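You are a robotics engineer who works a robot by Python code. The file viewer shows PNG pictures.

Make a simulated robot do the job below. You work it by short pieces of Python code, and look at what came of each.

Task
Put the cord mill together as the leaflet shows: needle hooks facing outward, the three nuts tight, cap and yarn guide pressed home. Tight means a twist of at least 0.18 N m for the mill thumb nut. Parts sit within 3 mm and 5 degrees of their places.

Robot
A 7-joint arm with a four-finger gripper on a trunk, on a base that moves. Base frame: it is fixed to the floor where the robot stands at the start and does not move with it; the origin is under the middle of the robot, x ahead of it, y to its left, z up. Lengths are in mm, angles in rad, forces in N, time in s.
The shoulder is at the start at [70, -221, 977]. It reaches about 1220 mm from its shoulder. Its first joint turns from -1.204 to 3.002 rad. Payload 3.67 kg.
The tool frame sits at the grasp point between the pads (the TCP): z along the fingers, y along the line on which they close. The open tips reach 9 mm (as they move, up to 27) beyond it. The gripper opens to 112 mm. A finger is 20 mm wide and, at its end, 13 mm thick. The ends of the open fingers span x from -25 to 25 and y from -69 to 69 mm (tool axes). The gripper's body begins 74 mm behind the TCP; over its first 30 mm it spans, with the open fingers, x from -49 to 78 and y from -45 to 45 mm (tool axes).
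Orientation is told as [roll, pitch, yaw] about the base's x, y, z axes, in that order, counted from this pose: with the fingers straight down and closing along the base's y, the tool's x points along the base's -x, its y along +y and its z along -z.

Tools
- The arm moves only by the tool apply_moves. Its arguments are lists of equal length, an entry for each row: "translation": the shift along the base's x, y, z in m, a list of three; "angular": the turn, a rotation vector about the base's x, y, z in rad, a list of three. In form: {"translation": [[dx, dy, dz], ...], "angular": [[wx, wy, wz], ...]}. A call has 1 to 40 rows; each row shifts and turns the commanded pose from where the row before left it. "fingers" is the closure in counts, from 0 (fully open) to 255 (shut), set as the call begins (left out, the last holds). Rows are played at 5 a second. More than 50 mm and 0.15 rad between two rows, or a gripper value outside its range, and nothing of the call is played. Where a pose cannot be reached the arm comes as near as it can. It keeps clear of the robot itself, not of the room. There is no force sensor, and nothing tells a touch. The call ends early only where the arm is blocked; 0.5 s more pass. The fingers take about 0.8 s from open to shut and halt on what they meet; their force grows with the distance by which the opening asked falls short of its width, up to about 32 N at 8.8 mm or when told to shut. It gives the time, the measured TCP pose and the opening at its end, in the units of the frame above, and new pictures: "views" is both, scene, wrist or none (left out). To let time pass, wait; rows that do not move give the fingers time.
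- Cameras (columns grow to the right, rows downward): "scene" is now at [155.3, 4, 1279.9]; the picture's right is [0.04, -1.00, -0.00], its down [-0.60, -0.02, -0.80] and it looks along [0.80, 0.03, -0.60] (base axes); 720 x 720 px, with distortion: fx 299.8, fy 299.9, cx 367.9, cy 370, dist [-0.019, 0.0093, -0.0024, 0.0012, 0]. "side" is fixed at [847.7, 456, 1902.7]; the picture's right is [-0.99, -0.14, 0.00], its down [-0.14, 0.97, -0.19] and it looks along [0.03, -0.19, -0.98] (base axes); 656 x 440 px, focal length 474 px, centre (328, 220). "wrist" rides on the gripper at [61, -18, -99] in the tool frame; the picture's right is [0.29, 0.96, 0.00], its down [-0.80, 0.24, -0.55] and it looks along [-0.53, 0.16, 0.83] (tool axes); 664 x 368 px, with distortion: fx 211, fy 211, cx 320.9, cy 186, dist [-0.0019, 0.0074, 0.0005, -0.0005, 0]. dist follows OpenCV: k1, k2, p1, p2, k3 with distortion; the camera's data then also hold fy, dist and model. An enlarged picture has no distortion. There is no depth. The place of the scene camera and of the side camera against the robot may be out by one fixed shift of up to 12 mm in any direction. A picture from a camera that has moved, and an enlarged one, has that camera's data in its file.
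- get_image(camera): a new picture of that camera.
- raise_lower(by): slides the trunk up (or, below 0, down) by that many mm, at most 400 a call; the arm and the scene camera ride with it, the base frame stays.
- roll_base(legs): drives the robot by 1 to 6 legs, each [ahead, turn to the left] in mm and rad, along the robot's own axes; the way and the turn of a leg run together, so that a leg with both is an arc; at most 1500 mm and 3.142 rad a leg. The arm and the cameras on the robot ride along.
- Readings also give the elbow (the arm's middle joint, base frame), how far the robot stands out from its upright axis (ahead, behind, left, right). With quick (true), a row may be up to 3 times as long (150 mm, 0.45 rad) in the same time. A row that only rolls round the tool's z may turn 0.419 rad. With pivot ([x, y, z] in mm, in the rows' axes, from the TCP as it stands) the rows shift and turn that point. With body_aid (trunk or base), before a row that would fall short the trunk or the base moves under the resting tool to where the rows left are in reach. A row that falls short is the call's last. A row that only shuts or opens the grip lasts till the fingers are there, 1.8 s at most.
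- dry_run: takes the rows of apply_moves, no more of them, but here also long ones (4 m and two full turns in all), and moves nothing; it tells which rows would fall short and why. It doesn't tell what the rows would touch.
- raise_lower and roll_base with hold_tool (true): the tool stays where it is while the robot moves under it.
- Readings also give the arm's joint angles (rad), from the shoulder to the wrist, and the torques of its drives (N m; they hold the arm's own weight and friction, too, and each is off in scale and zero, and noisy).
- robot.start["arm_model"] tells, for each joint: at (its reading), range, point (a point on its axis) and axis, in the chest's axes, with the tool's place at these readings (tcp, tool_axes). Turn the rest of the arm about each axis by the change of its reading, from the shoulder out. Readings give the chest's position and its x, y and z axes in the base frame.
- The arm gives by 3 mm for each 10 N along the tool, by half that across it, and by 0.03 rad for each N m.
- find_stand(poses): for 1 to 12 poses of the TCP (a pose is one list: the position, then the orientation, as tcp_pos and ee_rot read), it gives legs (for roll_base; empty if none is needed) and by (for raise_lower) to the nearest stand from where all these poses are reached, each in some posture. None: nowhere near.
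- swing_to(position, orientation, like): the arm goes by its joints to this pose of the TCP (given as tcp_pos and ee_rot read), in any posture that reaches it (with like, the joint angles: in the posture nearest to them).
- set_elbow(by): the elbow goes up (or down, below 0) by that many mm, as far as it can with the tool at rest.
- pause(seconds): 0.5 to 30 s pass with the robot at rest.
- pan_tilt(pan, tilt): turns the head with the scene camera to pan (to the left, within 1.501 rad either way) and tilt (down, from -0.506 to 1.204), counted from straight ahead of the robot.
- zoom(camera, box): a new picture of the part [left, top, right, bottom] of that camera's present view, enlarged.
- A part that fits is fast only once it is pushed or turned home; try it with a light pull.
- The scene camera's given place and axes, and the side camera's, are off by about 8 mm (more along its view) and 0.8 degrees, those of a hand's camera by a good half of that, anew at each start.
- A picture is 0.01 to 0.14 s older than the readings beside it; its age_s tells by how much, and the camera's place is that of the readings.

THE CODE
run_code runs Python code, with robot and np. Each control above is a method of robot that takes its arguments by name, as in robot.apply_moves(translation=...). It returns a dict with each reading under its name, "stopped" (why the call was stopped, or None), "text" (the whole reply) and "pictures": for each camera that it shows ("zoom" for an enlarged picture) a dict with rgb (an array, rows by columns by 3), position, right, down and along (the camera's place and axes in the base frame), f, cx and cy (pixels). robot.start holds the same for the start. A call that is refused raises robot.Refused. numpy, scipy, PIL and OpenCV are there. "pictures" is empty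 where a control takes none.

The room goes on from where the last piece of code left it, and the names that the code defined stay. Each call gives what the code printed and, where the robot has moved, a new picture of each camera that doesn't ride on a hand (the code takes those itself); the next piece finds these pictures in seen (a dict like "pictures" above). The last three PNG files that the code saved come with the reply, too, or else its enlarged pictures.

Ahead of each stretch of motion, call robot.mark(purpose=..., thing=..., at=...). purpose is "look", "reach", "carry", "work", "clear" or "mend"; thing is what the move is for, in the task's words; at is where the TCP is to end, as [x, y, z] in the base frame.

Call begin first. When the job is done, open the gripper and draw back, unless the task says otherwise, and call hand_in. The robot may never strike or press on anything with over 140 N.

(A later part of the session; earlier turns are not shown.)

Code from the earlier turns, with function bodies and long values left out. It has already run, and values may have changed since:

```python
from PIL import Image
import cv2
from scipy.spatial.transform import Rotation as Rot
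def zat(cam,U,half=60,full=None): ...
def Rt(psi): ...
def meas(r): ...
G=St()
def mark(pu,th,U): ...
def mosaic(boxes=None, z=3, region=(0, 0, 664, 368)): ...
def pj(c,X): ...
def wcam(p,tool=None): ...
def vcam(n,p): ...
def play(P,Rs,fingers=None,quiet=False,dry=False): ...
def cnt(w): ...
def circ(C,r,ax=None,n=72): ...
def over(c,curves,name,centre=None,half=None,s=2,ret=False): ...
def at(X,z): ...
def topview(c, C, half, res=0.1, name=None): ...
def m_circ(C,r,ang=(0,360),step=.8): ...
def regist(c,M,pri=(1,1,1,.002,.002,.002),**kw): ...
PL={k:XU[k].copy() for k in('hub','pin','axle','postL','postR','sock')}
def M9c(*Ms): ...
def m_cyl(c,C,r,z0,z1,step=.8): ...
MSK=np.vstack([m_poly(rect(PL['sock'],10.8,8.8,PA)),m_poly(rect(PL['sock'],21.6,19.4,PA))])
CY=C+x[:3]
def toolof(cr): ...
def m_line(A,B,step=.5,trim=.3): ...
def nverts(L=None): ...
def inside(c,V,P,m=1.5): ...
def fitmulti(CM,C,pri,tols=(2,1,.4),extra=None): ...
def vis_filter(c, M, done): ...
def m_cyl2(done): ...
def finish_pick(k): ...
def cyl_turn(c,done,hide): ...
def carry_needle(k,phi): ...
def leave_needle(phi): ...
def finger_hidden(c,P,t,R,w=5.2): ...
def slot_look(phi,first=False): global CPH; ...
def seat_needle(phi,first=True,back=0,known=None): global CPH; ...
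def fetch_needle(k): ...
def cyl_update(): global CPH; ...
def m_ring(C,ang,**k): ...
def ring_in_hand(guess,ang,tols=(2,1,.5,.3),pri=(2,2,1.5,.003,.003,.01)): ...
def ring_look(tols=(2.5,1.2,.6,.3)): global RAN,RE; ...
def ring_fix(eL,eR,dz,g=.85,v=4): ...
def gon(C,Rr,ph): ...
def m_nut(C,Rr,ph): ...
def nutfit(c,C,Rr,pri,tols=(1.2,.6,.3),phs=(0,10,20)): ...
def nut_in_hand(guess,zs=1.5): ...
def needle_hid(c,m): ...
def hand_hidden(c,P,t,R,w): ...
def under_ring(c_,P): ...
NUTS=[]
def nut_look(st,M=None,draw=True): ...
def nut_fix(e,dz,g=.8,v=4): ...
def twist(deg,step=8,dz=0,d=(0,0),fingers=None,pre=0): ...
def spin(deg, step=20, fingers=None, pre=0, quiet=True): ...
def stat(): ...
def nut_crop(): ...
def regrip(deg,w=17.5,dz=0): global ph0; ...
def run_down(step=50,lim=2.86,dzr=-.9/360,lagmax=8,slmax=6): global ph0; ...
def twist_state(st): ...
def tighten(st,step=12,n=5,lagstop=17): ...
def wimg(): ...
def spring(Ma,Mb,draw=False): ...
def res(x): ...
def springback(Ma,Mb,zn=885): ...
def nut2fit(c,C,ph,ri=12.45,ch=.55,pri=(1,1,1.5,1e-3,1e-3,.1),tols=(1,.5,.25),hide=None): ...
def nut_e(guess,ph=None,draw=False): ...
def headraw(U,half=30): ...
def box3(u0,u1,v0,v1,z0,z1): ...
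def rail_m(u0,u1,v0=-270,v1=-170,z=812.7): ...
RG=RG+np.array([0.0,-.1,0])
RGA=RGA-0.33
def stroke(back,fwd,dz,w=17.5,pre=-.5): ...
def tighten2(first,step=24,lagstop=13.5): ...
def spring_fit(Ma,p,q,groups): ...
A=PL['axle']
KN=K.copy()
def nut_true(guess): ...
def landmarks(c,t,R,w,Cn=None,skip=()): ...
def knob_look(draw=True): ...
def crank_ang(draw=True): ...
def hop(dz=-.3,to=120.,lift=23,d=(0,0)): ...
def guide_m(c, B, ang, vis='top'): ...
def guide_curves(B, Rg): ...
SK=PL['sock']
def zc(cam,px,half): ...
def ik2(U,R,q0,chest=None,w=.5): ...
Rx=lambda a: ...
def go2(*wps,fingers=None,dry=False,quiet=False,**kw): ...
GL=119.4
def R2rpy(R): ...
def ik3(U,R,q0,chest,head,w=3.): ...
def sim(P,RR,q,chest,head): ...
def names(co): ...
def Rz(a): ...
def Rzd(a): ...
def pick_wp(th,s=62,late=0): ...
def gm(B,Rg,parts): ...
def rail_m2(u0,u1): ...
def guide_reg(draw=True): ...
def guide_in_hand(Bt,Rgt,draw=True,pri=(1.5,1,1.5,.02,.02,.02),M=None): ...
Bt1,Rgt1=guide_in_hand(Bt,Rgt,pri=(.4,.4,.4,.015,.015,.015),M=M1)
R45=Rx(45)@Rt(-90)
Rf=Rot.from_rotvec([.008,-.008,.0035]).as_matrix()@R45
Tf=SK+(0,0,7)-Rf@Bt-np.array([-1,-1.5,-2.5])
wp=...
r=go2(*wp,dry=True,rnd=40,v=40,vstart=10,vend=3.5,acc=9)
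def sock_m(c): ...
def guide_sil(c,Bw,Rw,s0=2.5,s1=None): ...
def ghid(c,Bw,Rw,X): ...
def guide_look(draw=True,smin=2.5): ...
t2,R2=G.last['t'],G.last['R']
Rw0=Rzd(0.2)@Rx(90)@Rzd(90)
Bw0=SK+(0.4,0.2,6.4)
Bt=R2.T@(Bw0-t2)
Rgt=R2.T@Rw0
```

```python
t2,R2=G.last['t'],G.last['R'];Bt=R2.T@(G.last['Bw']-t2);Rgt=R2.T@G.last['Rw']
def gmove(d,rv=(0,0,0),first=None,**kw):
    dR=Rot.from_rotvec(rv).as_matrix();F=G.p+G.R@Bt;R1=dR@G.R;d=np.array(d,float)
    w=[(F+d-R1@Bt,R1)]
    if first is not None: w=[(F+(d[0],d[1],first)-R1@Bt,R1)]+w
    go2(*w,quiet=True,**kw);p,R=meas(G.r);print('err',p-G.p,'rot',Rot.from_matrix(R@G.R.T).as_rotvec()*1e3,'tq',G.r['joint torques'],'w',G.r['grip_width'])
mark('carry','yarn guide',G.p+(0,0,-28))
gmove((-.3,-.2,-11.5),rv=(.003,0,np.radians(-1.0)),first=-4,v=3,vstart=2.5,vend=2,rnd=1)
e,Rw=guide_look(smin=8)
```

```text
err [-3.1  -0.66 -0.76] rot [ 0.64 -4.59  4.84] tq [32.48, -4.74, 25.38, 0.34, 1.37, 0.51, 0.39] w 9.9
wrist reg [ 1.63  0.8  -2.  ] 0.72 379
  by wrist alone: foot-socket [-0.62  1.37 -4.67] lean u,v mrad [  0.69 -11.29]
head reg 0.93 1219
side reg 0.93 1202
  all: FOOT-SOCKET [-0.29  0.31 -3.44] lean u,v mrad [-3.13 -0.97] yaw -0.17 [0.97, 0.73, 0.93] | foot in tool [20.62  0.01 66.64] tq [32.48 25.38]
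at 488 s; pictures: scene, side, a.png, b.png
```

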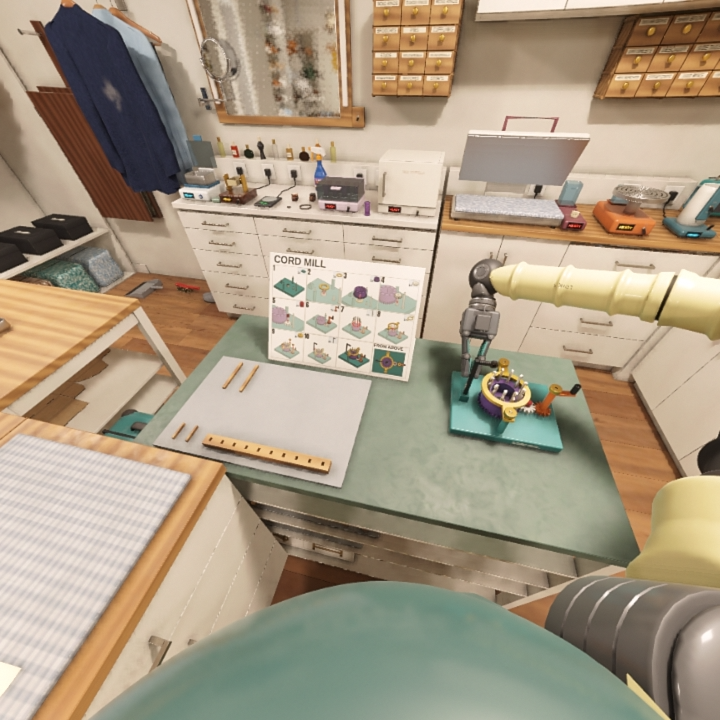

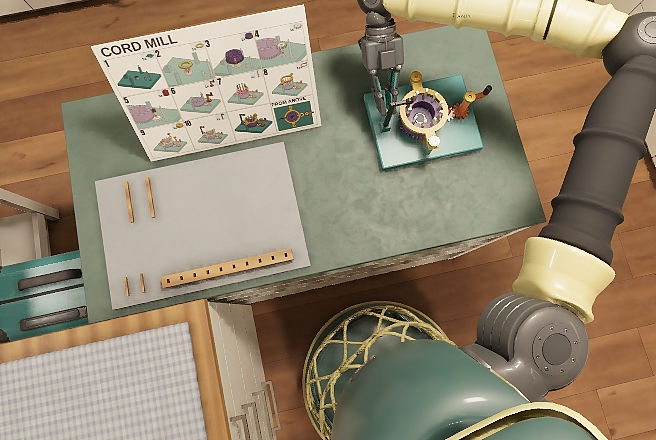

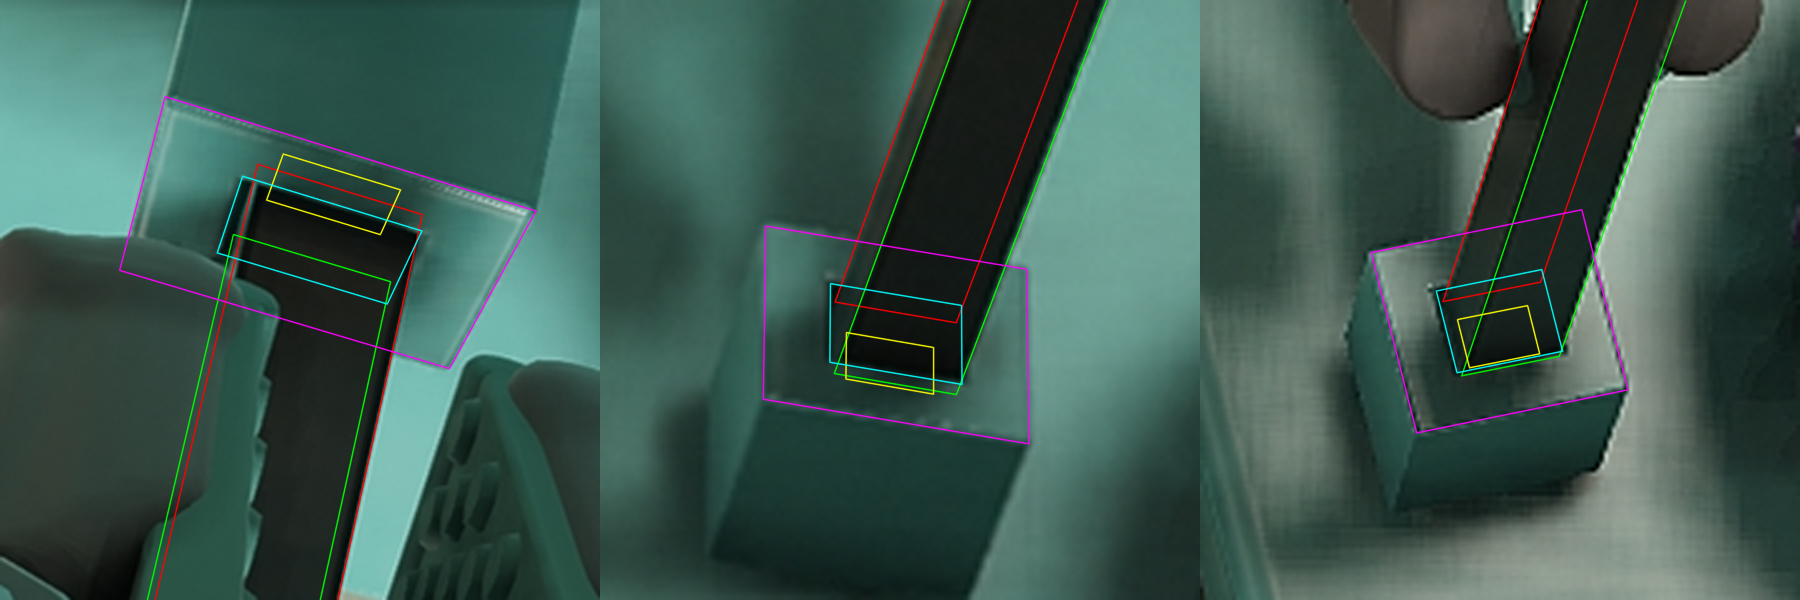

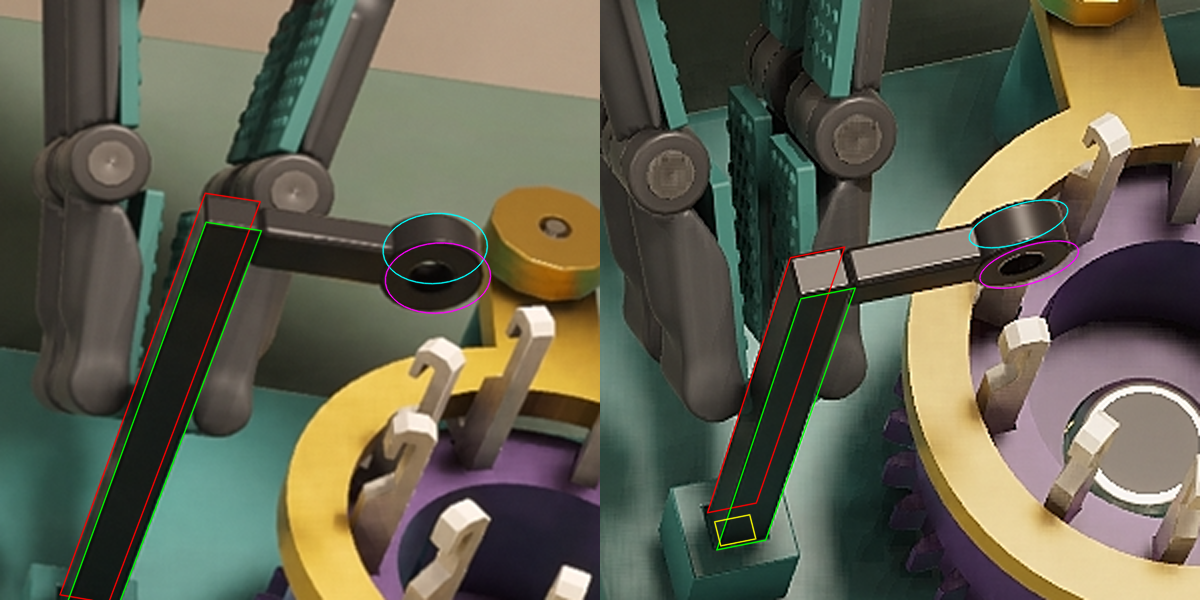

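```python
gmove((.3,-.1,-16),v=4,vstart=3,vend=2)
e,Rw=guide_look(smin=24)
```

```text
err [-1.43 -0.44 -1.16] rot [-1.36 -3.19  5.28] tq [35.18, -4.41, 24.71, 1.0, 1.15, 0.42, 0.33] w 9.9
wrist reg [-0.19  1.12 -1.7 ] 0.87 94
  by wrist alone: foot-socket [ -0.6    1.68 -20.85] lean u,v mrad [ 0.54 -9.13]
head reg 0.96 1189
side reg 0.98 1099
  all: FOOT-SOCKET [  0.    -0.81 -18.89] lean u,v mrad [-5.43  9.02] yaw 0.03 [0.82, 0.68, 0.92] | foot in tool [21.11 -0.27 65.12] tq [35.18 24.71]
at 489 s; pictures: scene, side, a.png, b.png
```

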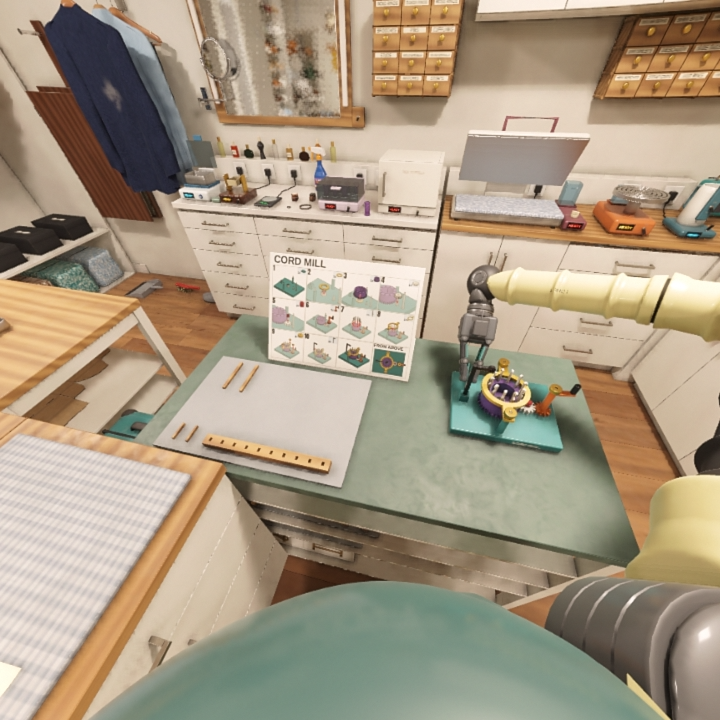

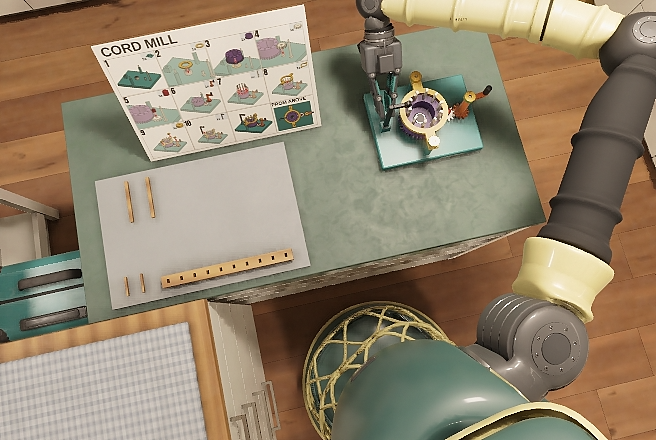

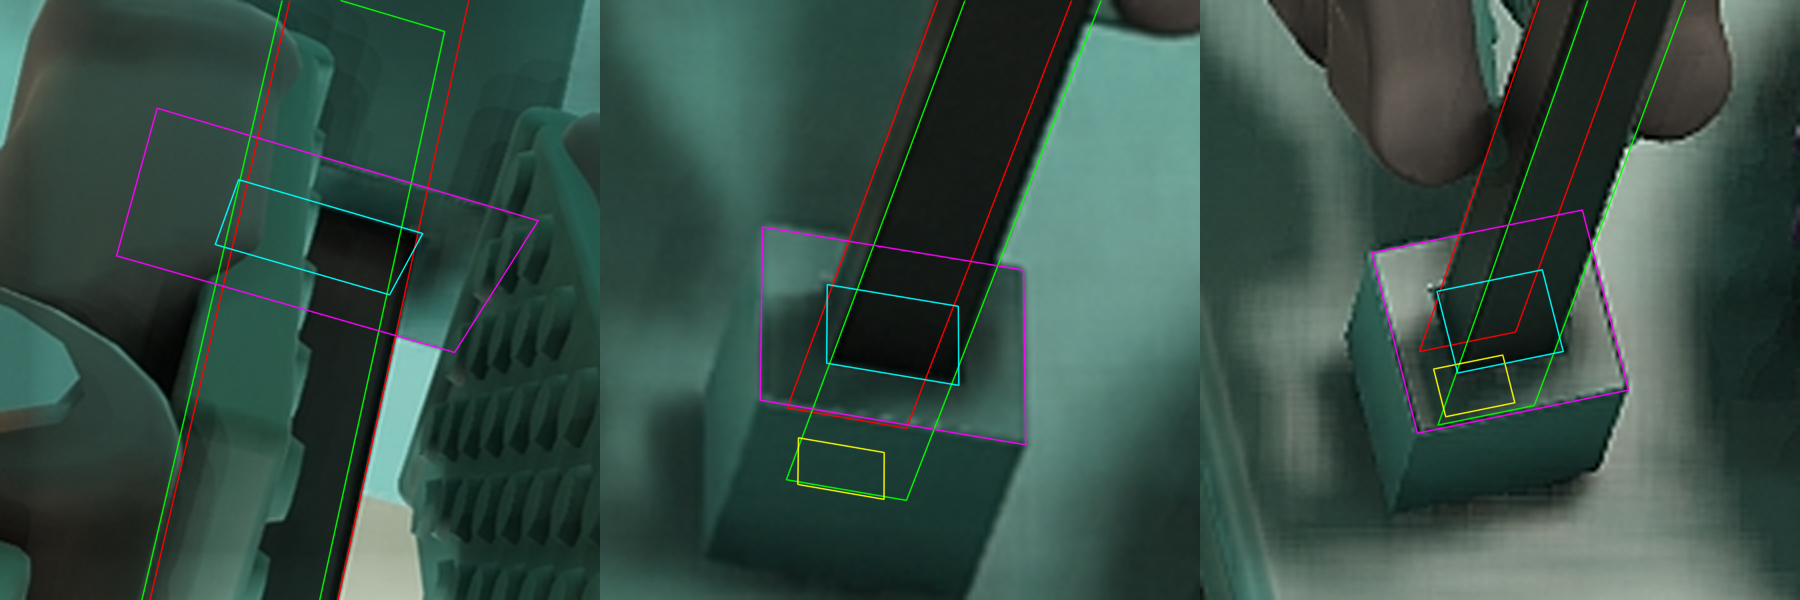

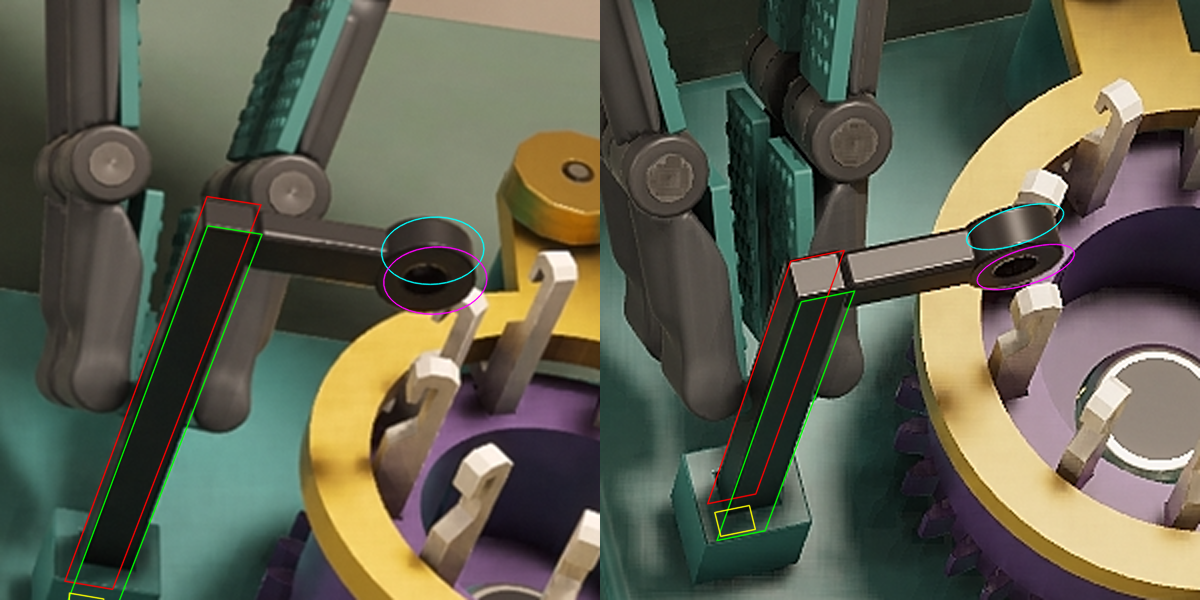

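```python
def wtrack(ref=None):
    M=mosaic(z=6,region=(270,60,380,290));c=wcam(M);t,R=M['tool'];g=cv2.cvtColor(M['rgb'],cv2.COLOR_RGB2GRAY).astype(np.float32)
    # profile down the post's near face: where the socket's rim cuts it; and along the arm's lower edge
    Bw=t+R@Bt;Rw=R@Rgt;P=lambda s,a,h:Bw+Rw@np.array([s,a,h]);o=[]
    for ss,aa in((np.arange(12,32,.05),(1,2,3)),(np.arange(GL-16,GL-4,.05),(10,14,18,22))):
        pr=np.mean([cv2.remap(g,*[v.astype(np.float32)[None] for v in pj(c,[P(s,a,4.2) for s in ss]).T],cv2.INTER_LINEAR)[0] for a in aa],0)
        d=np.convolve(np.gradient(pr),np.ones(7)/7,'same');d[:8]=d[-8:]=0;k=np.argmin(d);w_=np.clip(-d[k-6:k+7],0,None);o.append(float((ss[k-6:k+7]*w_).sum()/w_.sum()))
    print('  rim at s=%.2f  arm edge at s=%.2f  -> arm edge above rim %.2f'%(o[0],o[1],o[1]-o[0]));return M,o
Mw0,o0=wtrack()
mark('work','yarn guide',G.p+(0,1.5,-8.5))
gmove((0,.3,-4),v=2,vstart=2,vend=1.5);Mw1,o1=wtrack()
Image.fromarray(np.hstack([Mw0['rgb'],Mw1['rgb']])).resize((1000,int(1000*Mw0['rgb'].shape[0]/Mw0['rgb'].shape[1]/2))).save('a.png')
```

```text
rim at s=20.20  arm edge at s=107.73  -> arm edge above rim 87.52
err [-0.51 -1.4   2.04] rot [ 4.65 -4.58  5.84] tq [28.61, -4.56, 19.92, 2.45, -0.05, -0.59, 0.21] w 9.9
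  rim at s=20.69  arm edge at s=107.68  -> arm edge above rim 86.99
at 490 s; pictures: scene, side, a.png
```

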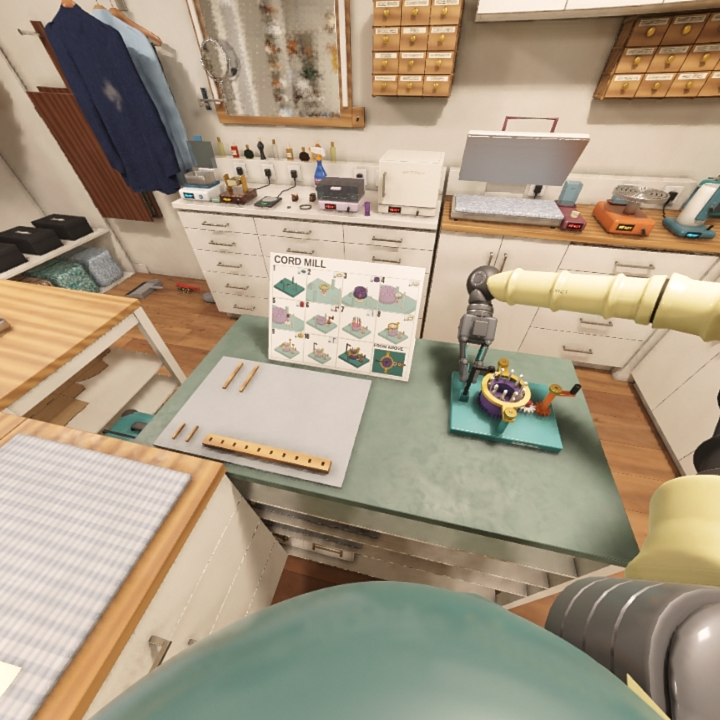

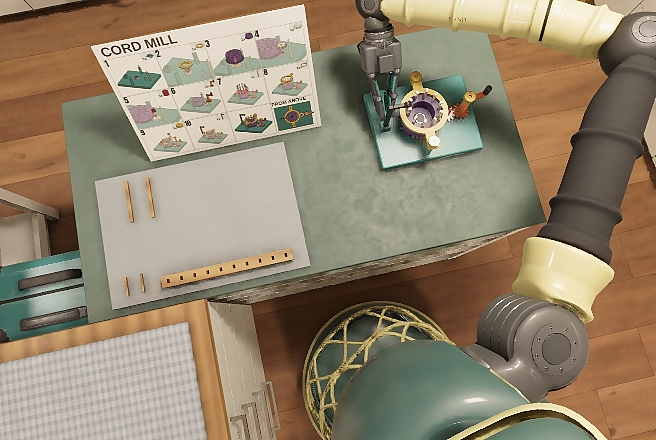

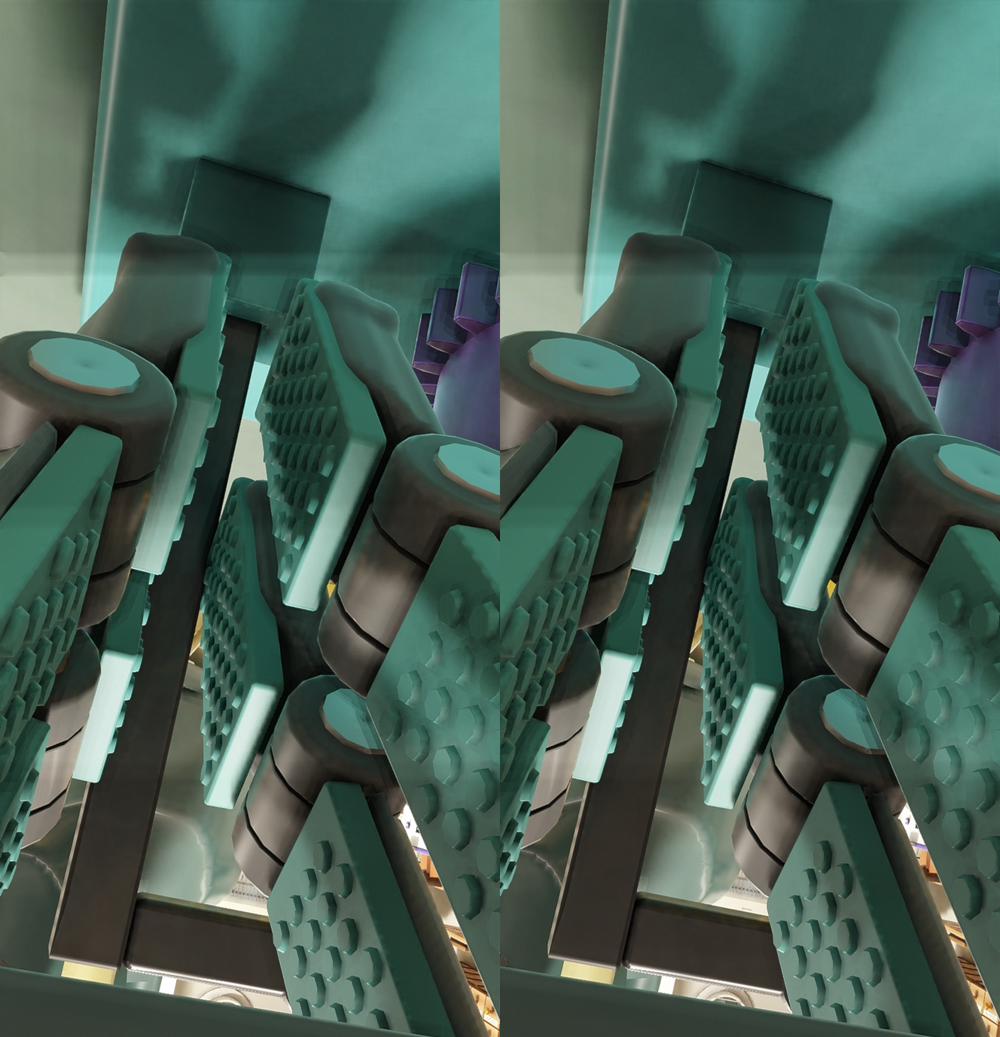

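```python
gmove((0,1.0,-4.2),v=1.6,vstart=1.5,vend=1.2);Mw2,o2=wtrack()
```

```text
err [-0.47 -2.31  5.74] rot [14.66 -5.92  8.37] tq [23.89, -4.39, 13.18, 2.59, -1.57, -1.46, 0.31] w 9.9
  rim at s=20.55  arm edge at s=107.66  -> arm edge above rim 87.12
at 491 s; pictures: scene, side, 2035_zoom.png, 2036_zoom.png, 2037_zoom.png
```

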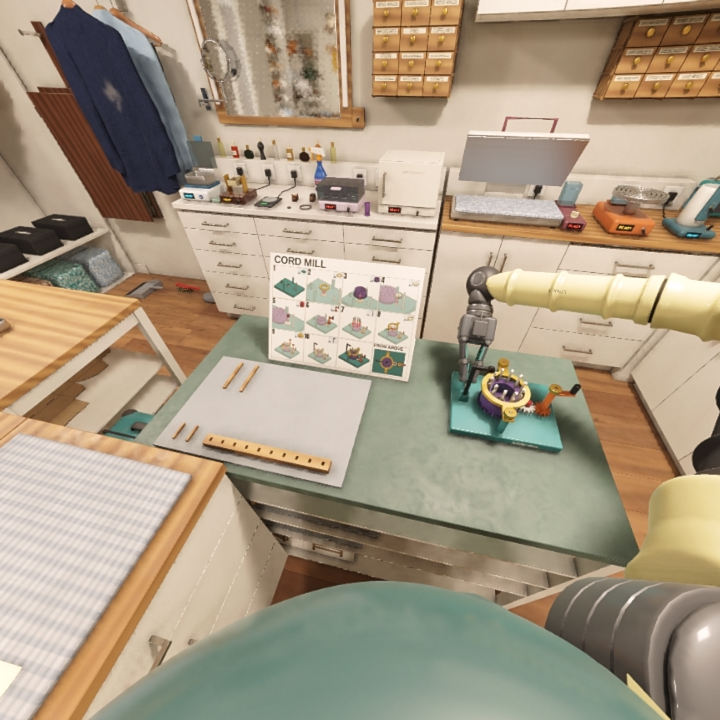

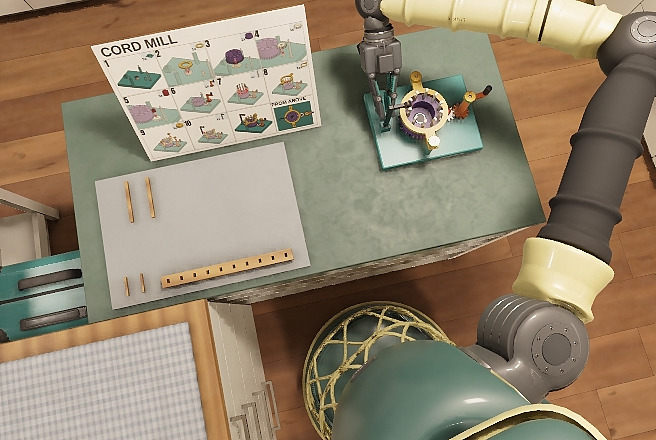

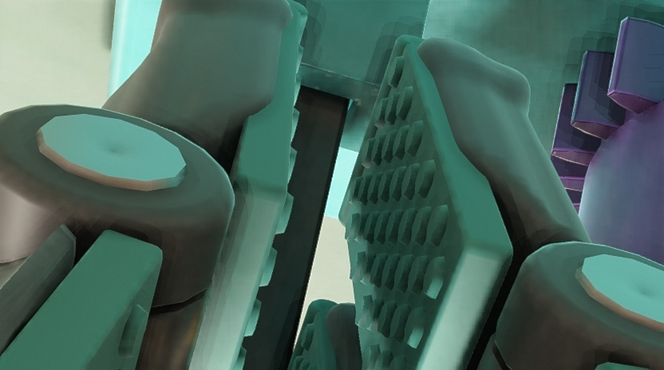

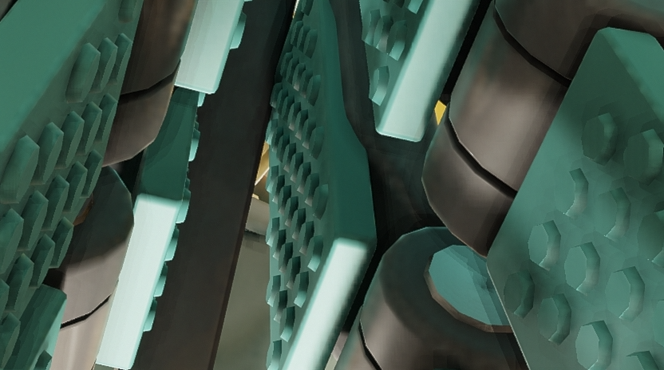

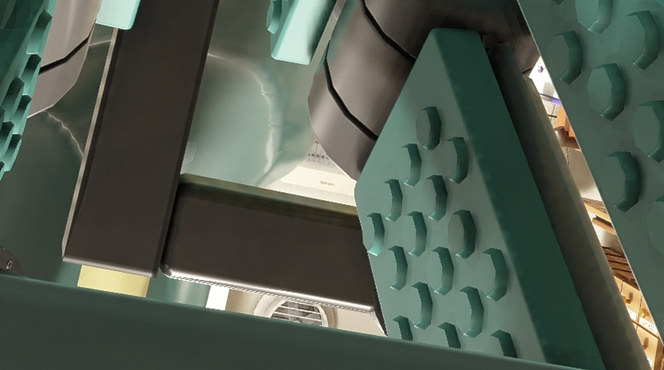

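```python
mark('work','yarn guide',G.p+(0,-1.7,9.8))
gmove((0,-1.7,9.8),v=3,vstart=2.5,vend=1.2);Mw3,o3=wtrack()
Image.fromarray(np.hstack([Mw2['rgb'],Mw3['rgb']])).resize((1000,int(1000*Mw0['rgb'].shape[0]/Mw0['rgb'].shape[1]/2))).save('a.png')
```

```text
err [-0.6  -0.67 -3.46] rot [-2.36 -2.49  5.99] tq [36.79, -5.02, 29.49, 0.81, 2.42, 0.95, 0.2] w 9.9
  rim at s=20.87  arm edge at s=107.83  -> arm edge above rim 86.96
at 492 s; pictures: scene, side, a.png
```

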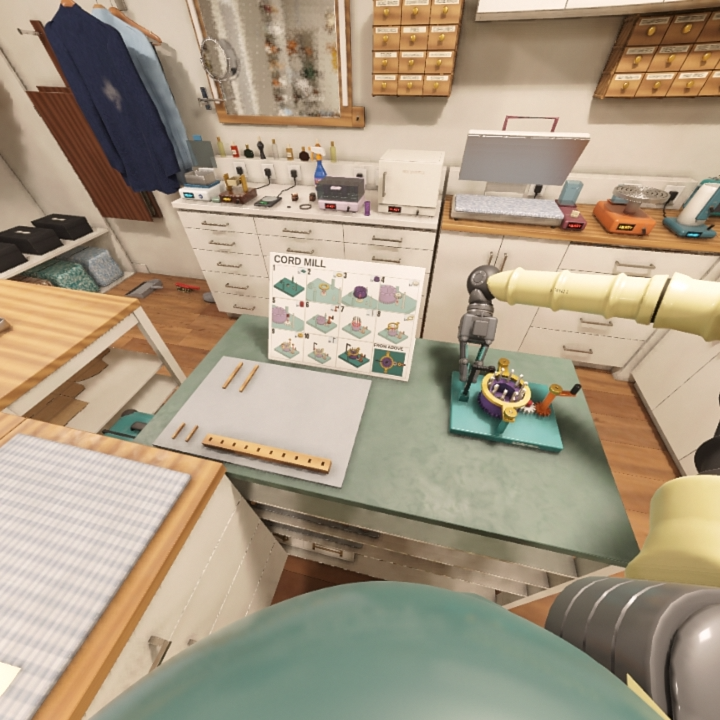

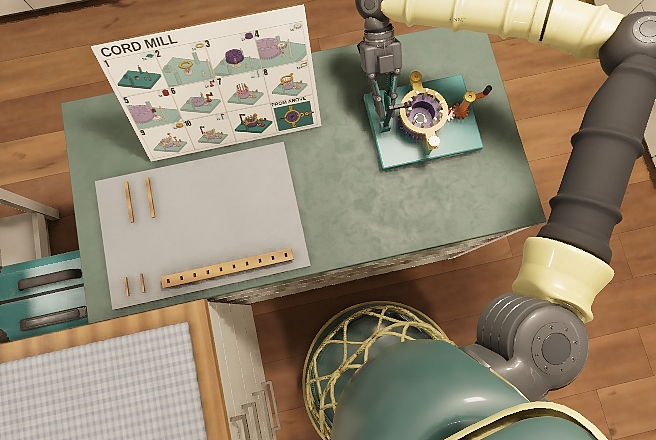

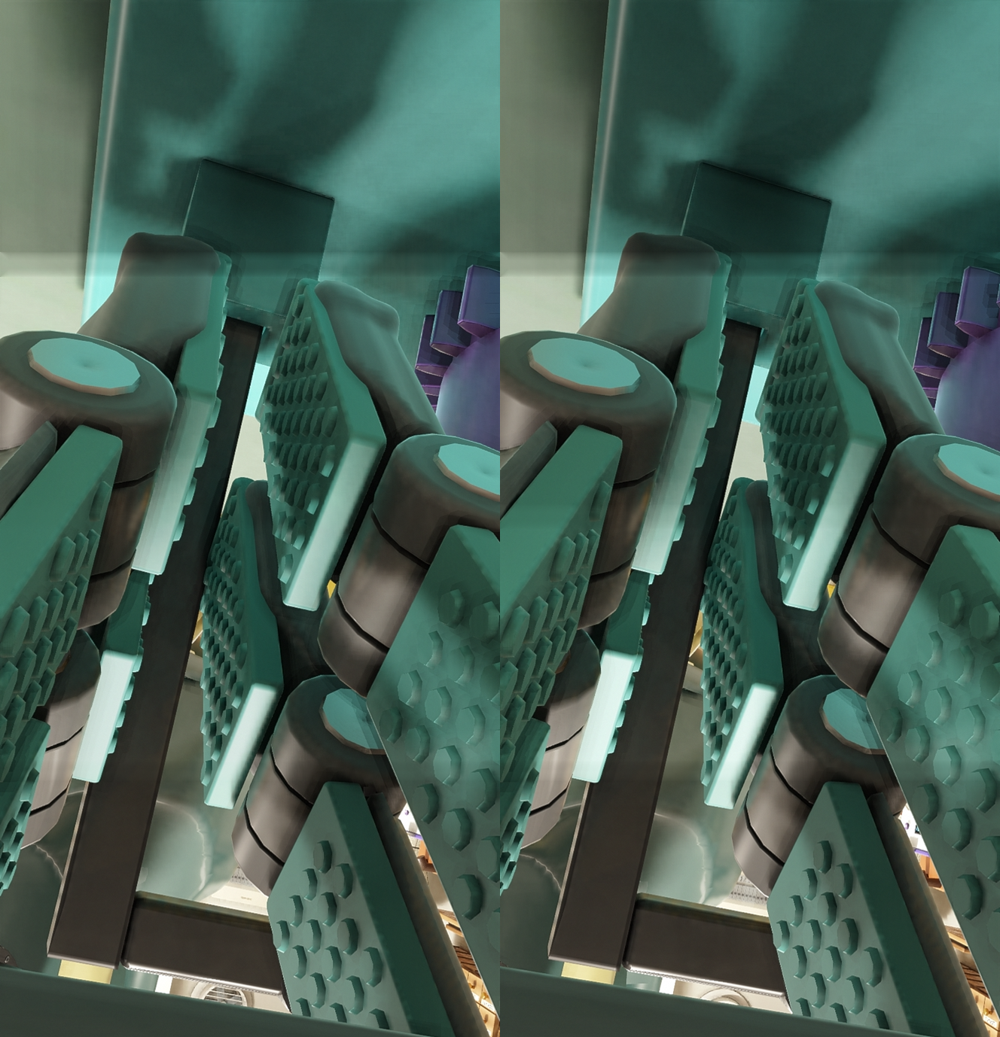

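```python
E=G.p+(6,-62,105)
mark('clear','yarn guide',E)
gmove((0,.3,-2.8),v=2,vstart=2,vend=1.5);Mw4,o4=wtrack()
play([G.p],[G.R],fingers=cnt(21),quiet=True)
wp=[(G.p+(0,-36,36),G.R),(E,G.R)]
r=go2(*wp,dry=True,v=25,vstart=4,vend=6,acc=8,rnd=20);print(r['text'])
if 'every row' in r['text']: go2(*wp,v=25,vstart=4,vend=6,acc=8,rnd=20)
ch=headraw([625,-266,880],70);cs=vcam('side',zat('side',np.array([615,-266,880.]),85))
Image.fromarray(cv2.resize(ch['rgb'],None,fx=1.7,fy=1.7,interpolation=cv2.INTER_CUBIC)).save('a.png');Image.fromarray(cv2.resize(cs['rgb'],None,fx=2.2,fy=2.2,interpolation=cv2.INTER_CUBIC)).save('b.png')
M=mosaic(z=3,region=(150,0,620,300));Image.fromarray(M['rgb']).save('c.png')
```

```text
err [-0.6  -0.97 -0.56] rot [-3.36 -2.49  5.99] tq [33.86, -5.12, 25.29, 2.56, 1.87, 0.19, 0.29] w 9.9
  rim at s=20.92  arm edge at s=107.85  -> arm edge above rim 86.93
every row is in reach
t 495.0 tcp [ 721.67 -362.24  995.1 ] err [-1.83 -1.62 -0.86] rot err mrad [-3.36 -3.89  4.57] w 21.1 q [1.88 1.16 1.15 1.57 2.34 1.91 0.98] stop None
at 495 s; pictures: scene, side, a.png, b.png, c.png
```

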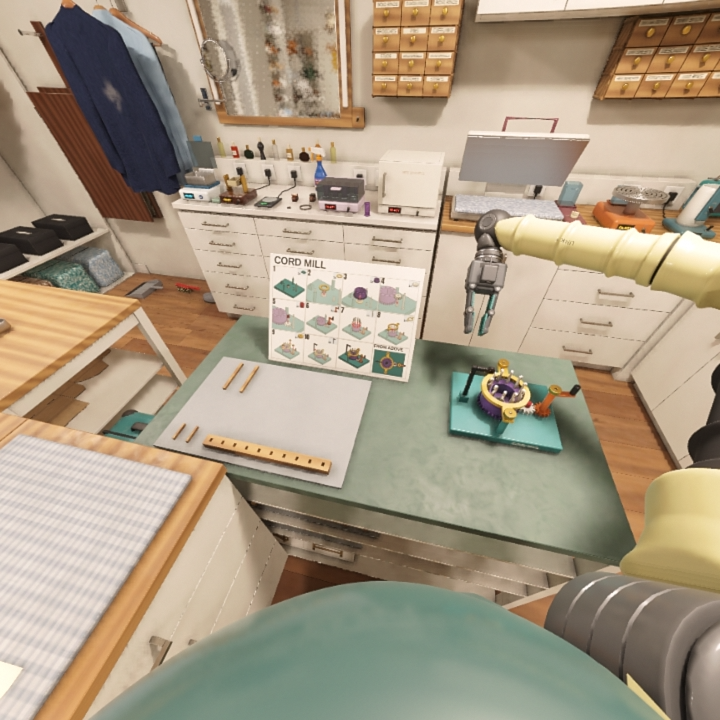

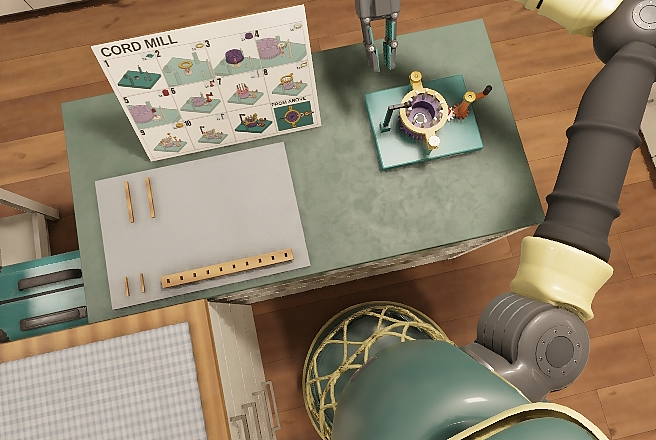

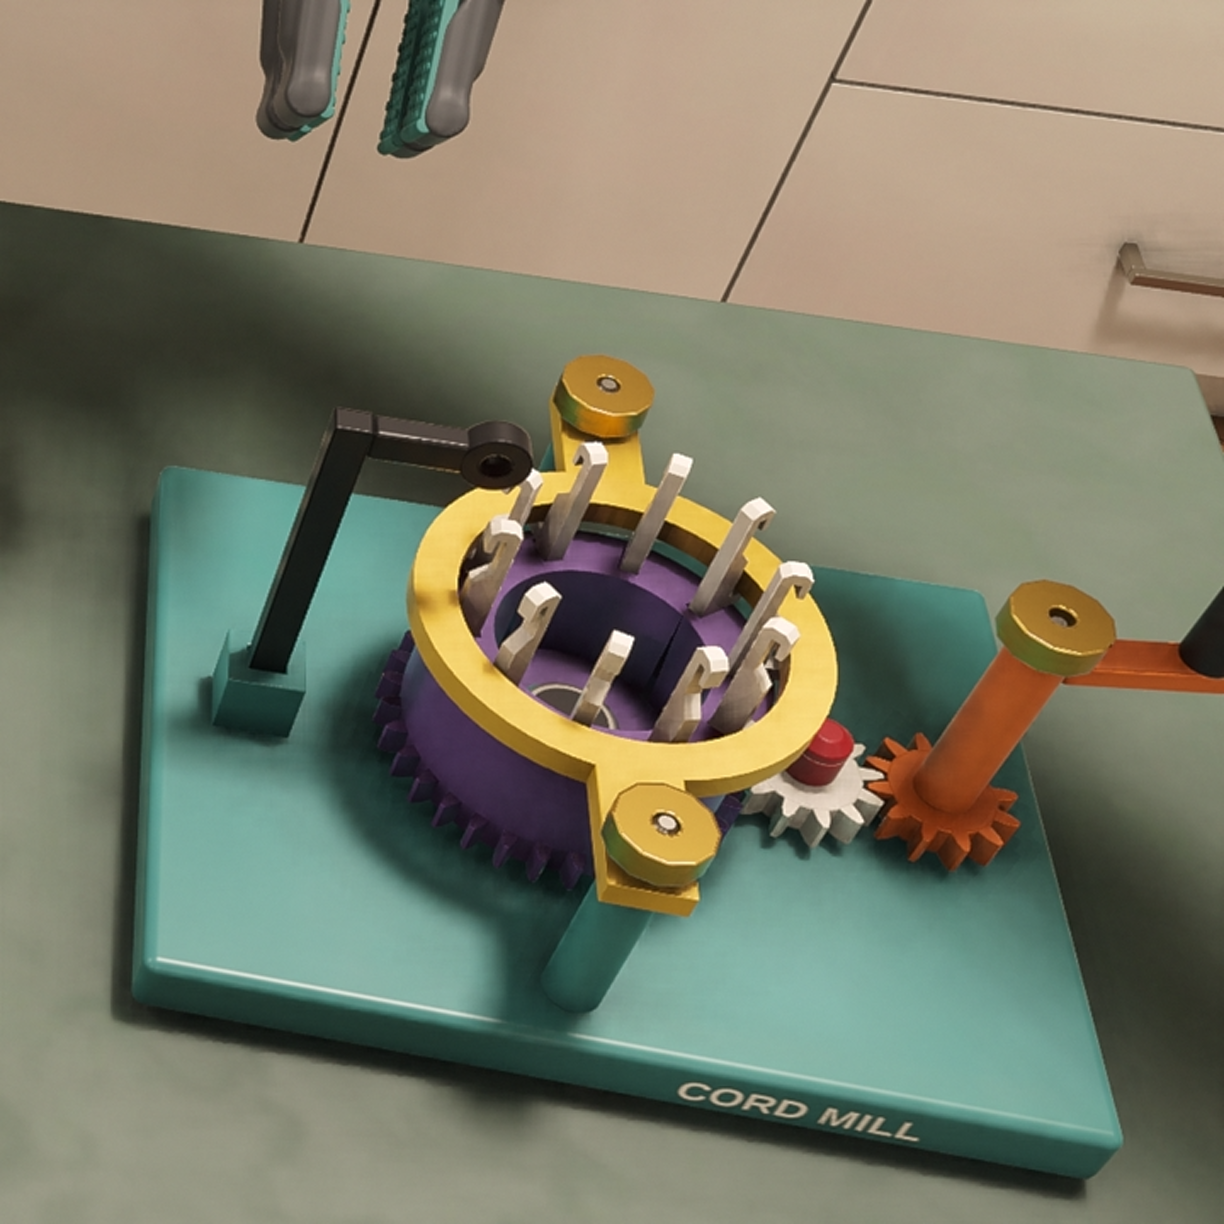

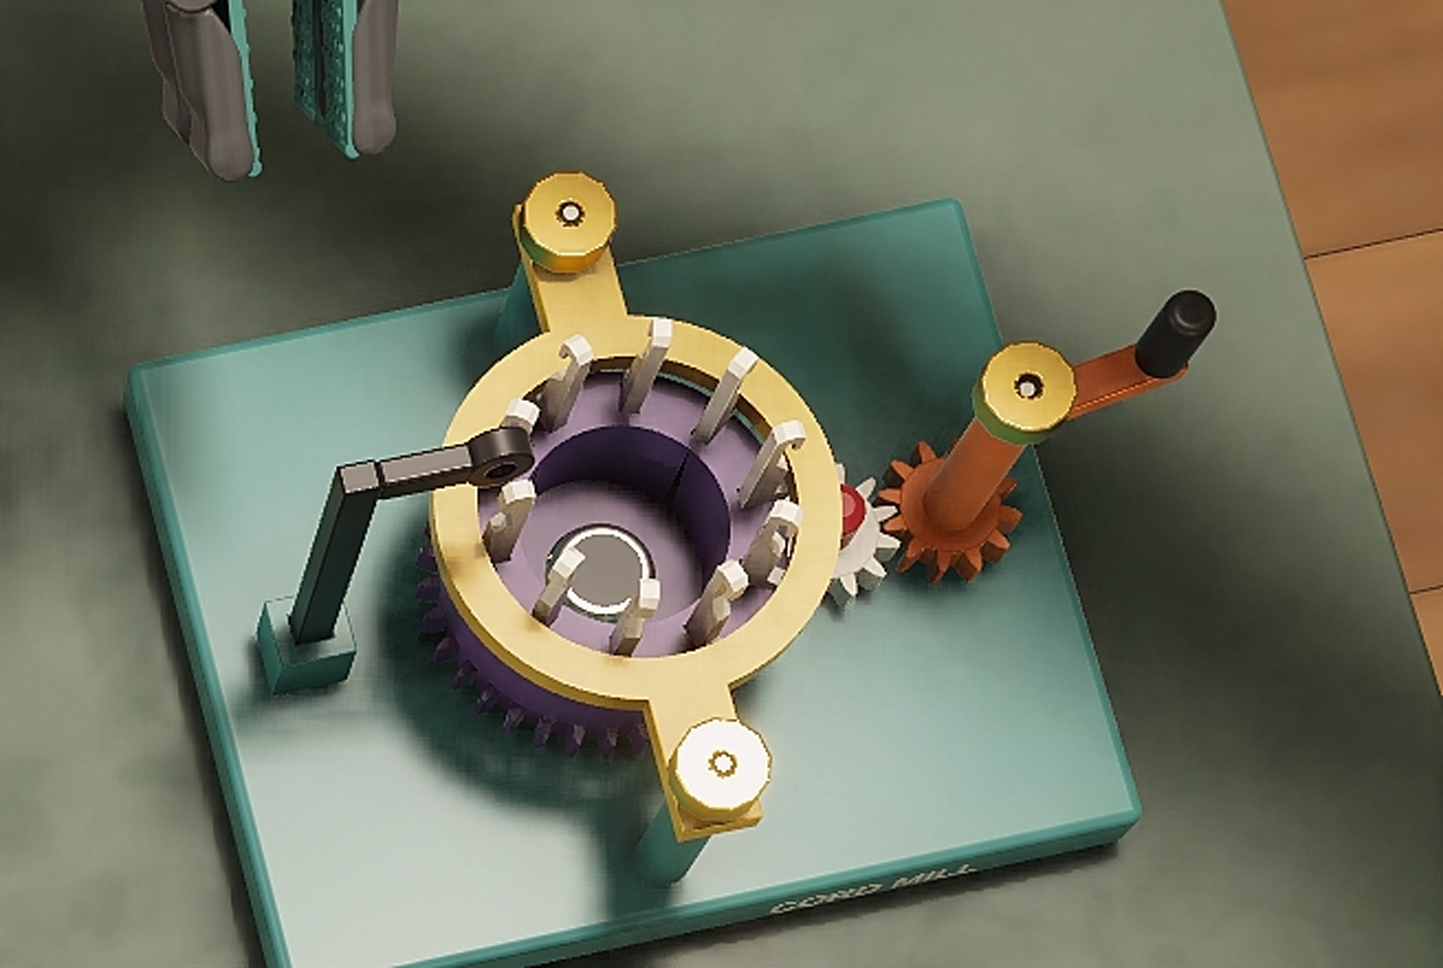

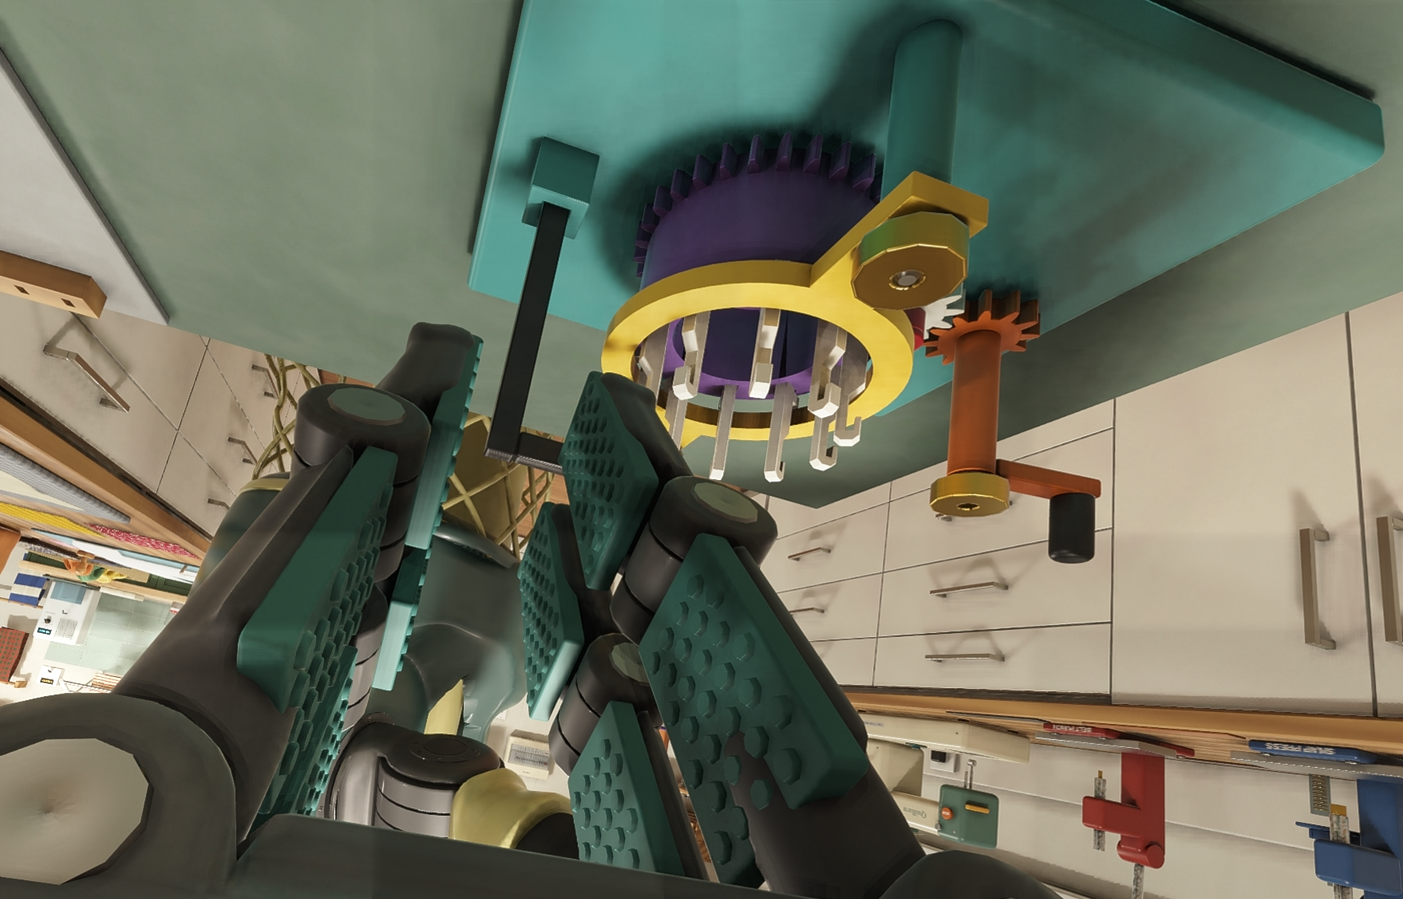

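```python
def regcam(c):
    mr=m_ring(RG,RGA,hr=.01);Bw=SK+(0,0,-21.5);Rw=Rw0
    m=M9c(MSK,MSK,sock_m(c),mr,m_circ(PL['postL'],2.1,step=.15),m_circ(PL['postR'],2.1,step=.15),m_cyl(c,A,8,850,888),m_cyl(c,PL['postL'],8,826,862));m=needle_hid(c,m[~ghid(c,Bw,Rw,m[:,:3])])
    for N_ in NUTS[:2]: m=m[~(inside(c,np.vstack([circ(N_,13.3),circ(N_-(0,0,10),13.3)]),m[:,:3],3)&(m[:,2]<890))]
    u_=pj(c,m[:,:3]);m=m[(u_>8).all(1)&(u_<np.array(c['rgb'].shape[1::-1])-8).all(1)]
    c,x,q=regist(c,m,pri=(1.5,1.5,1.5,.003,.003,.003),tols=(3,1.5,.7,.4));print('reg',x,q);return c
ch=regcam(headraw([612,-266,880],82));cs=regcam(vcam('side',zat('side',np.array([610,-266,880.]),82)))
cw=regcam(wcam(mosaic(z=5,region=(290,20,540,200))))
Bw=SK+(0,0,-21.5);Rw=Rw0.copy()
for it in range(2):
    P=lambda s,a,h:Bw+Rw@np.array([s,a,h]);arm=M9c(m_line(P(GL-9.8,10,-3),P(GL-9.8,28,-3),.3),m_line(P(GL-.2,10,3),P(GL-.2,28,3),.3))
    CM=[(ch,M9c(guide_sil(ch,Bw,Rw,26),arm,gm(Bw,Rw,[('eye',9,-4),('cross',GL,4,4.5)]))),(cs,M9c(guide_sil(cs,Bw,Rw,26),arm,gm(Bw,Rw,[('cross',GL,4,4.5),('cross',GL,-4,4.5)]))),(cw,M9c(guide_sil(cw,Bw,Rw,26),m_line(P(GL-9.8,7,3),P(GL-9.8,18,3),.3),gm(Bw,Rw,[('cross',GL,-4,4.5)])))]
    C=P(22,0,0);x,q=fitmulti(CM,C,(.4,.4,1.5,.01,.01,.02),tols=(1.5,.7,.4));dR=Rot.from_rotvec(x[3:]).as_matrix();Bw=C+x[:3]+dR@(Bw-C);Rw=dR@Rw
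print('guide foot-socket',Bw-SK,'lean',Rw[:2,0]*1e3,'yaw',np.degrees(np.arctan2(-Rw[1,1],-Rw[0,1])),q)
K=KN.copy()
for it in range(2):
    x,q=fitmulti([(c_,m_cyl(c_,K,7,901,918,.4)) for c_ in(ch,cs,cw)],K,(2,2,1e-3,1e-4,1e-4,1e-4),tols=(2,1,.4));K=K+x[:3]
print('knob',K,q,'dist %.2f ang %.1f'%(np.hypot(*(K-A)[:2]),np.degrees(np.arctan2(*(K-A)[1::-1]))%360))
ims=[over(cw,[circ(at(A,898.5),8),circ(A+(0,0,1.6),12.5)],None,at(A,900),100,3,True),over(cw,[circ(at(PL['postR'],885.9),6)],None,at(PL['postR'],890),150,2,True),over(cw,guide_curves(Bw,Rw)[:2],None,SK+(0,0,45),300,1,True)]
Image.fromarray(np.hstack(ims)).save('a.png')
z1=robot.zoom(camera='scene',box=[364,340,412,388])['pictures']['zoom']
tv=topview(cs,np.array([612,-266,905.]),140) if False else None
Image.fromarray(cv2.resize(z1['rgb'],None,fx=1.6,fy=1.6,interpolation=cv2.INTER_CUBIC)).save('b.png')
```

```text
reg [ 1.66 -0.73 -0.04 -0.35  0.61 -3.04] 0.96
reg [ 1.09 -0.06  0.91 -0.24  0.31 -1.53] 0.96
reg [-1.7   1.24  0.99  0.14 -0.02 -6.34] 0.8
guide foot-socket [ -0.17  -0.94 -20.91] lean [-0.77  3.86] yaw 1.0619183473070928 [0.81, 0.89, 0.55]
knob [ 487.63 -272.61  910.  ] [1.0, 1.0, 0.53] dist 42.51 ang 188.6
at 495 s; pictures: a.png, b.png
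```

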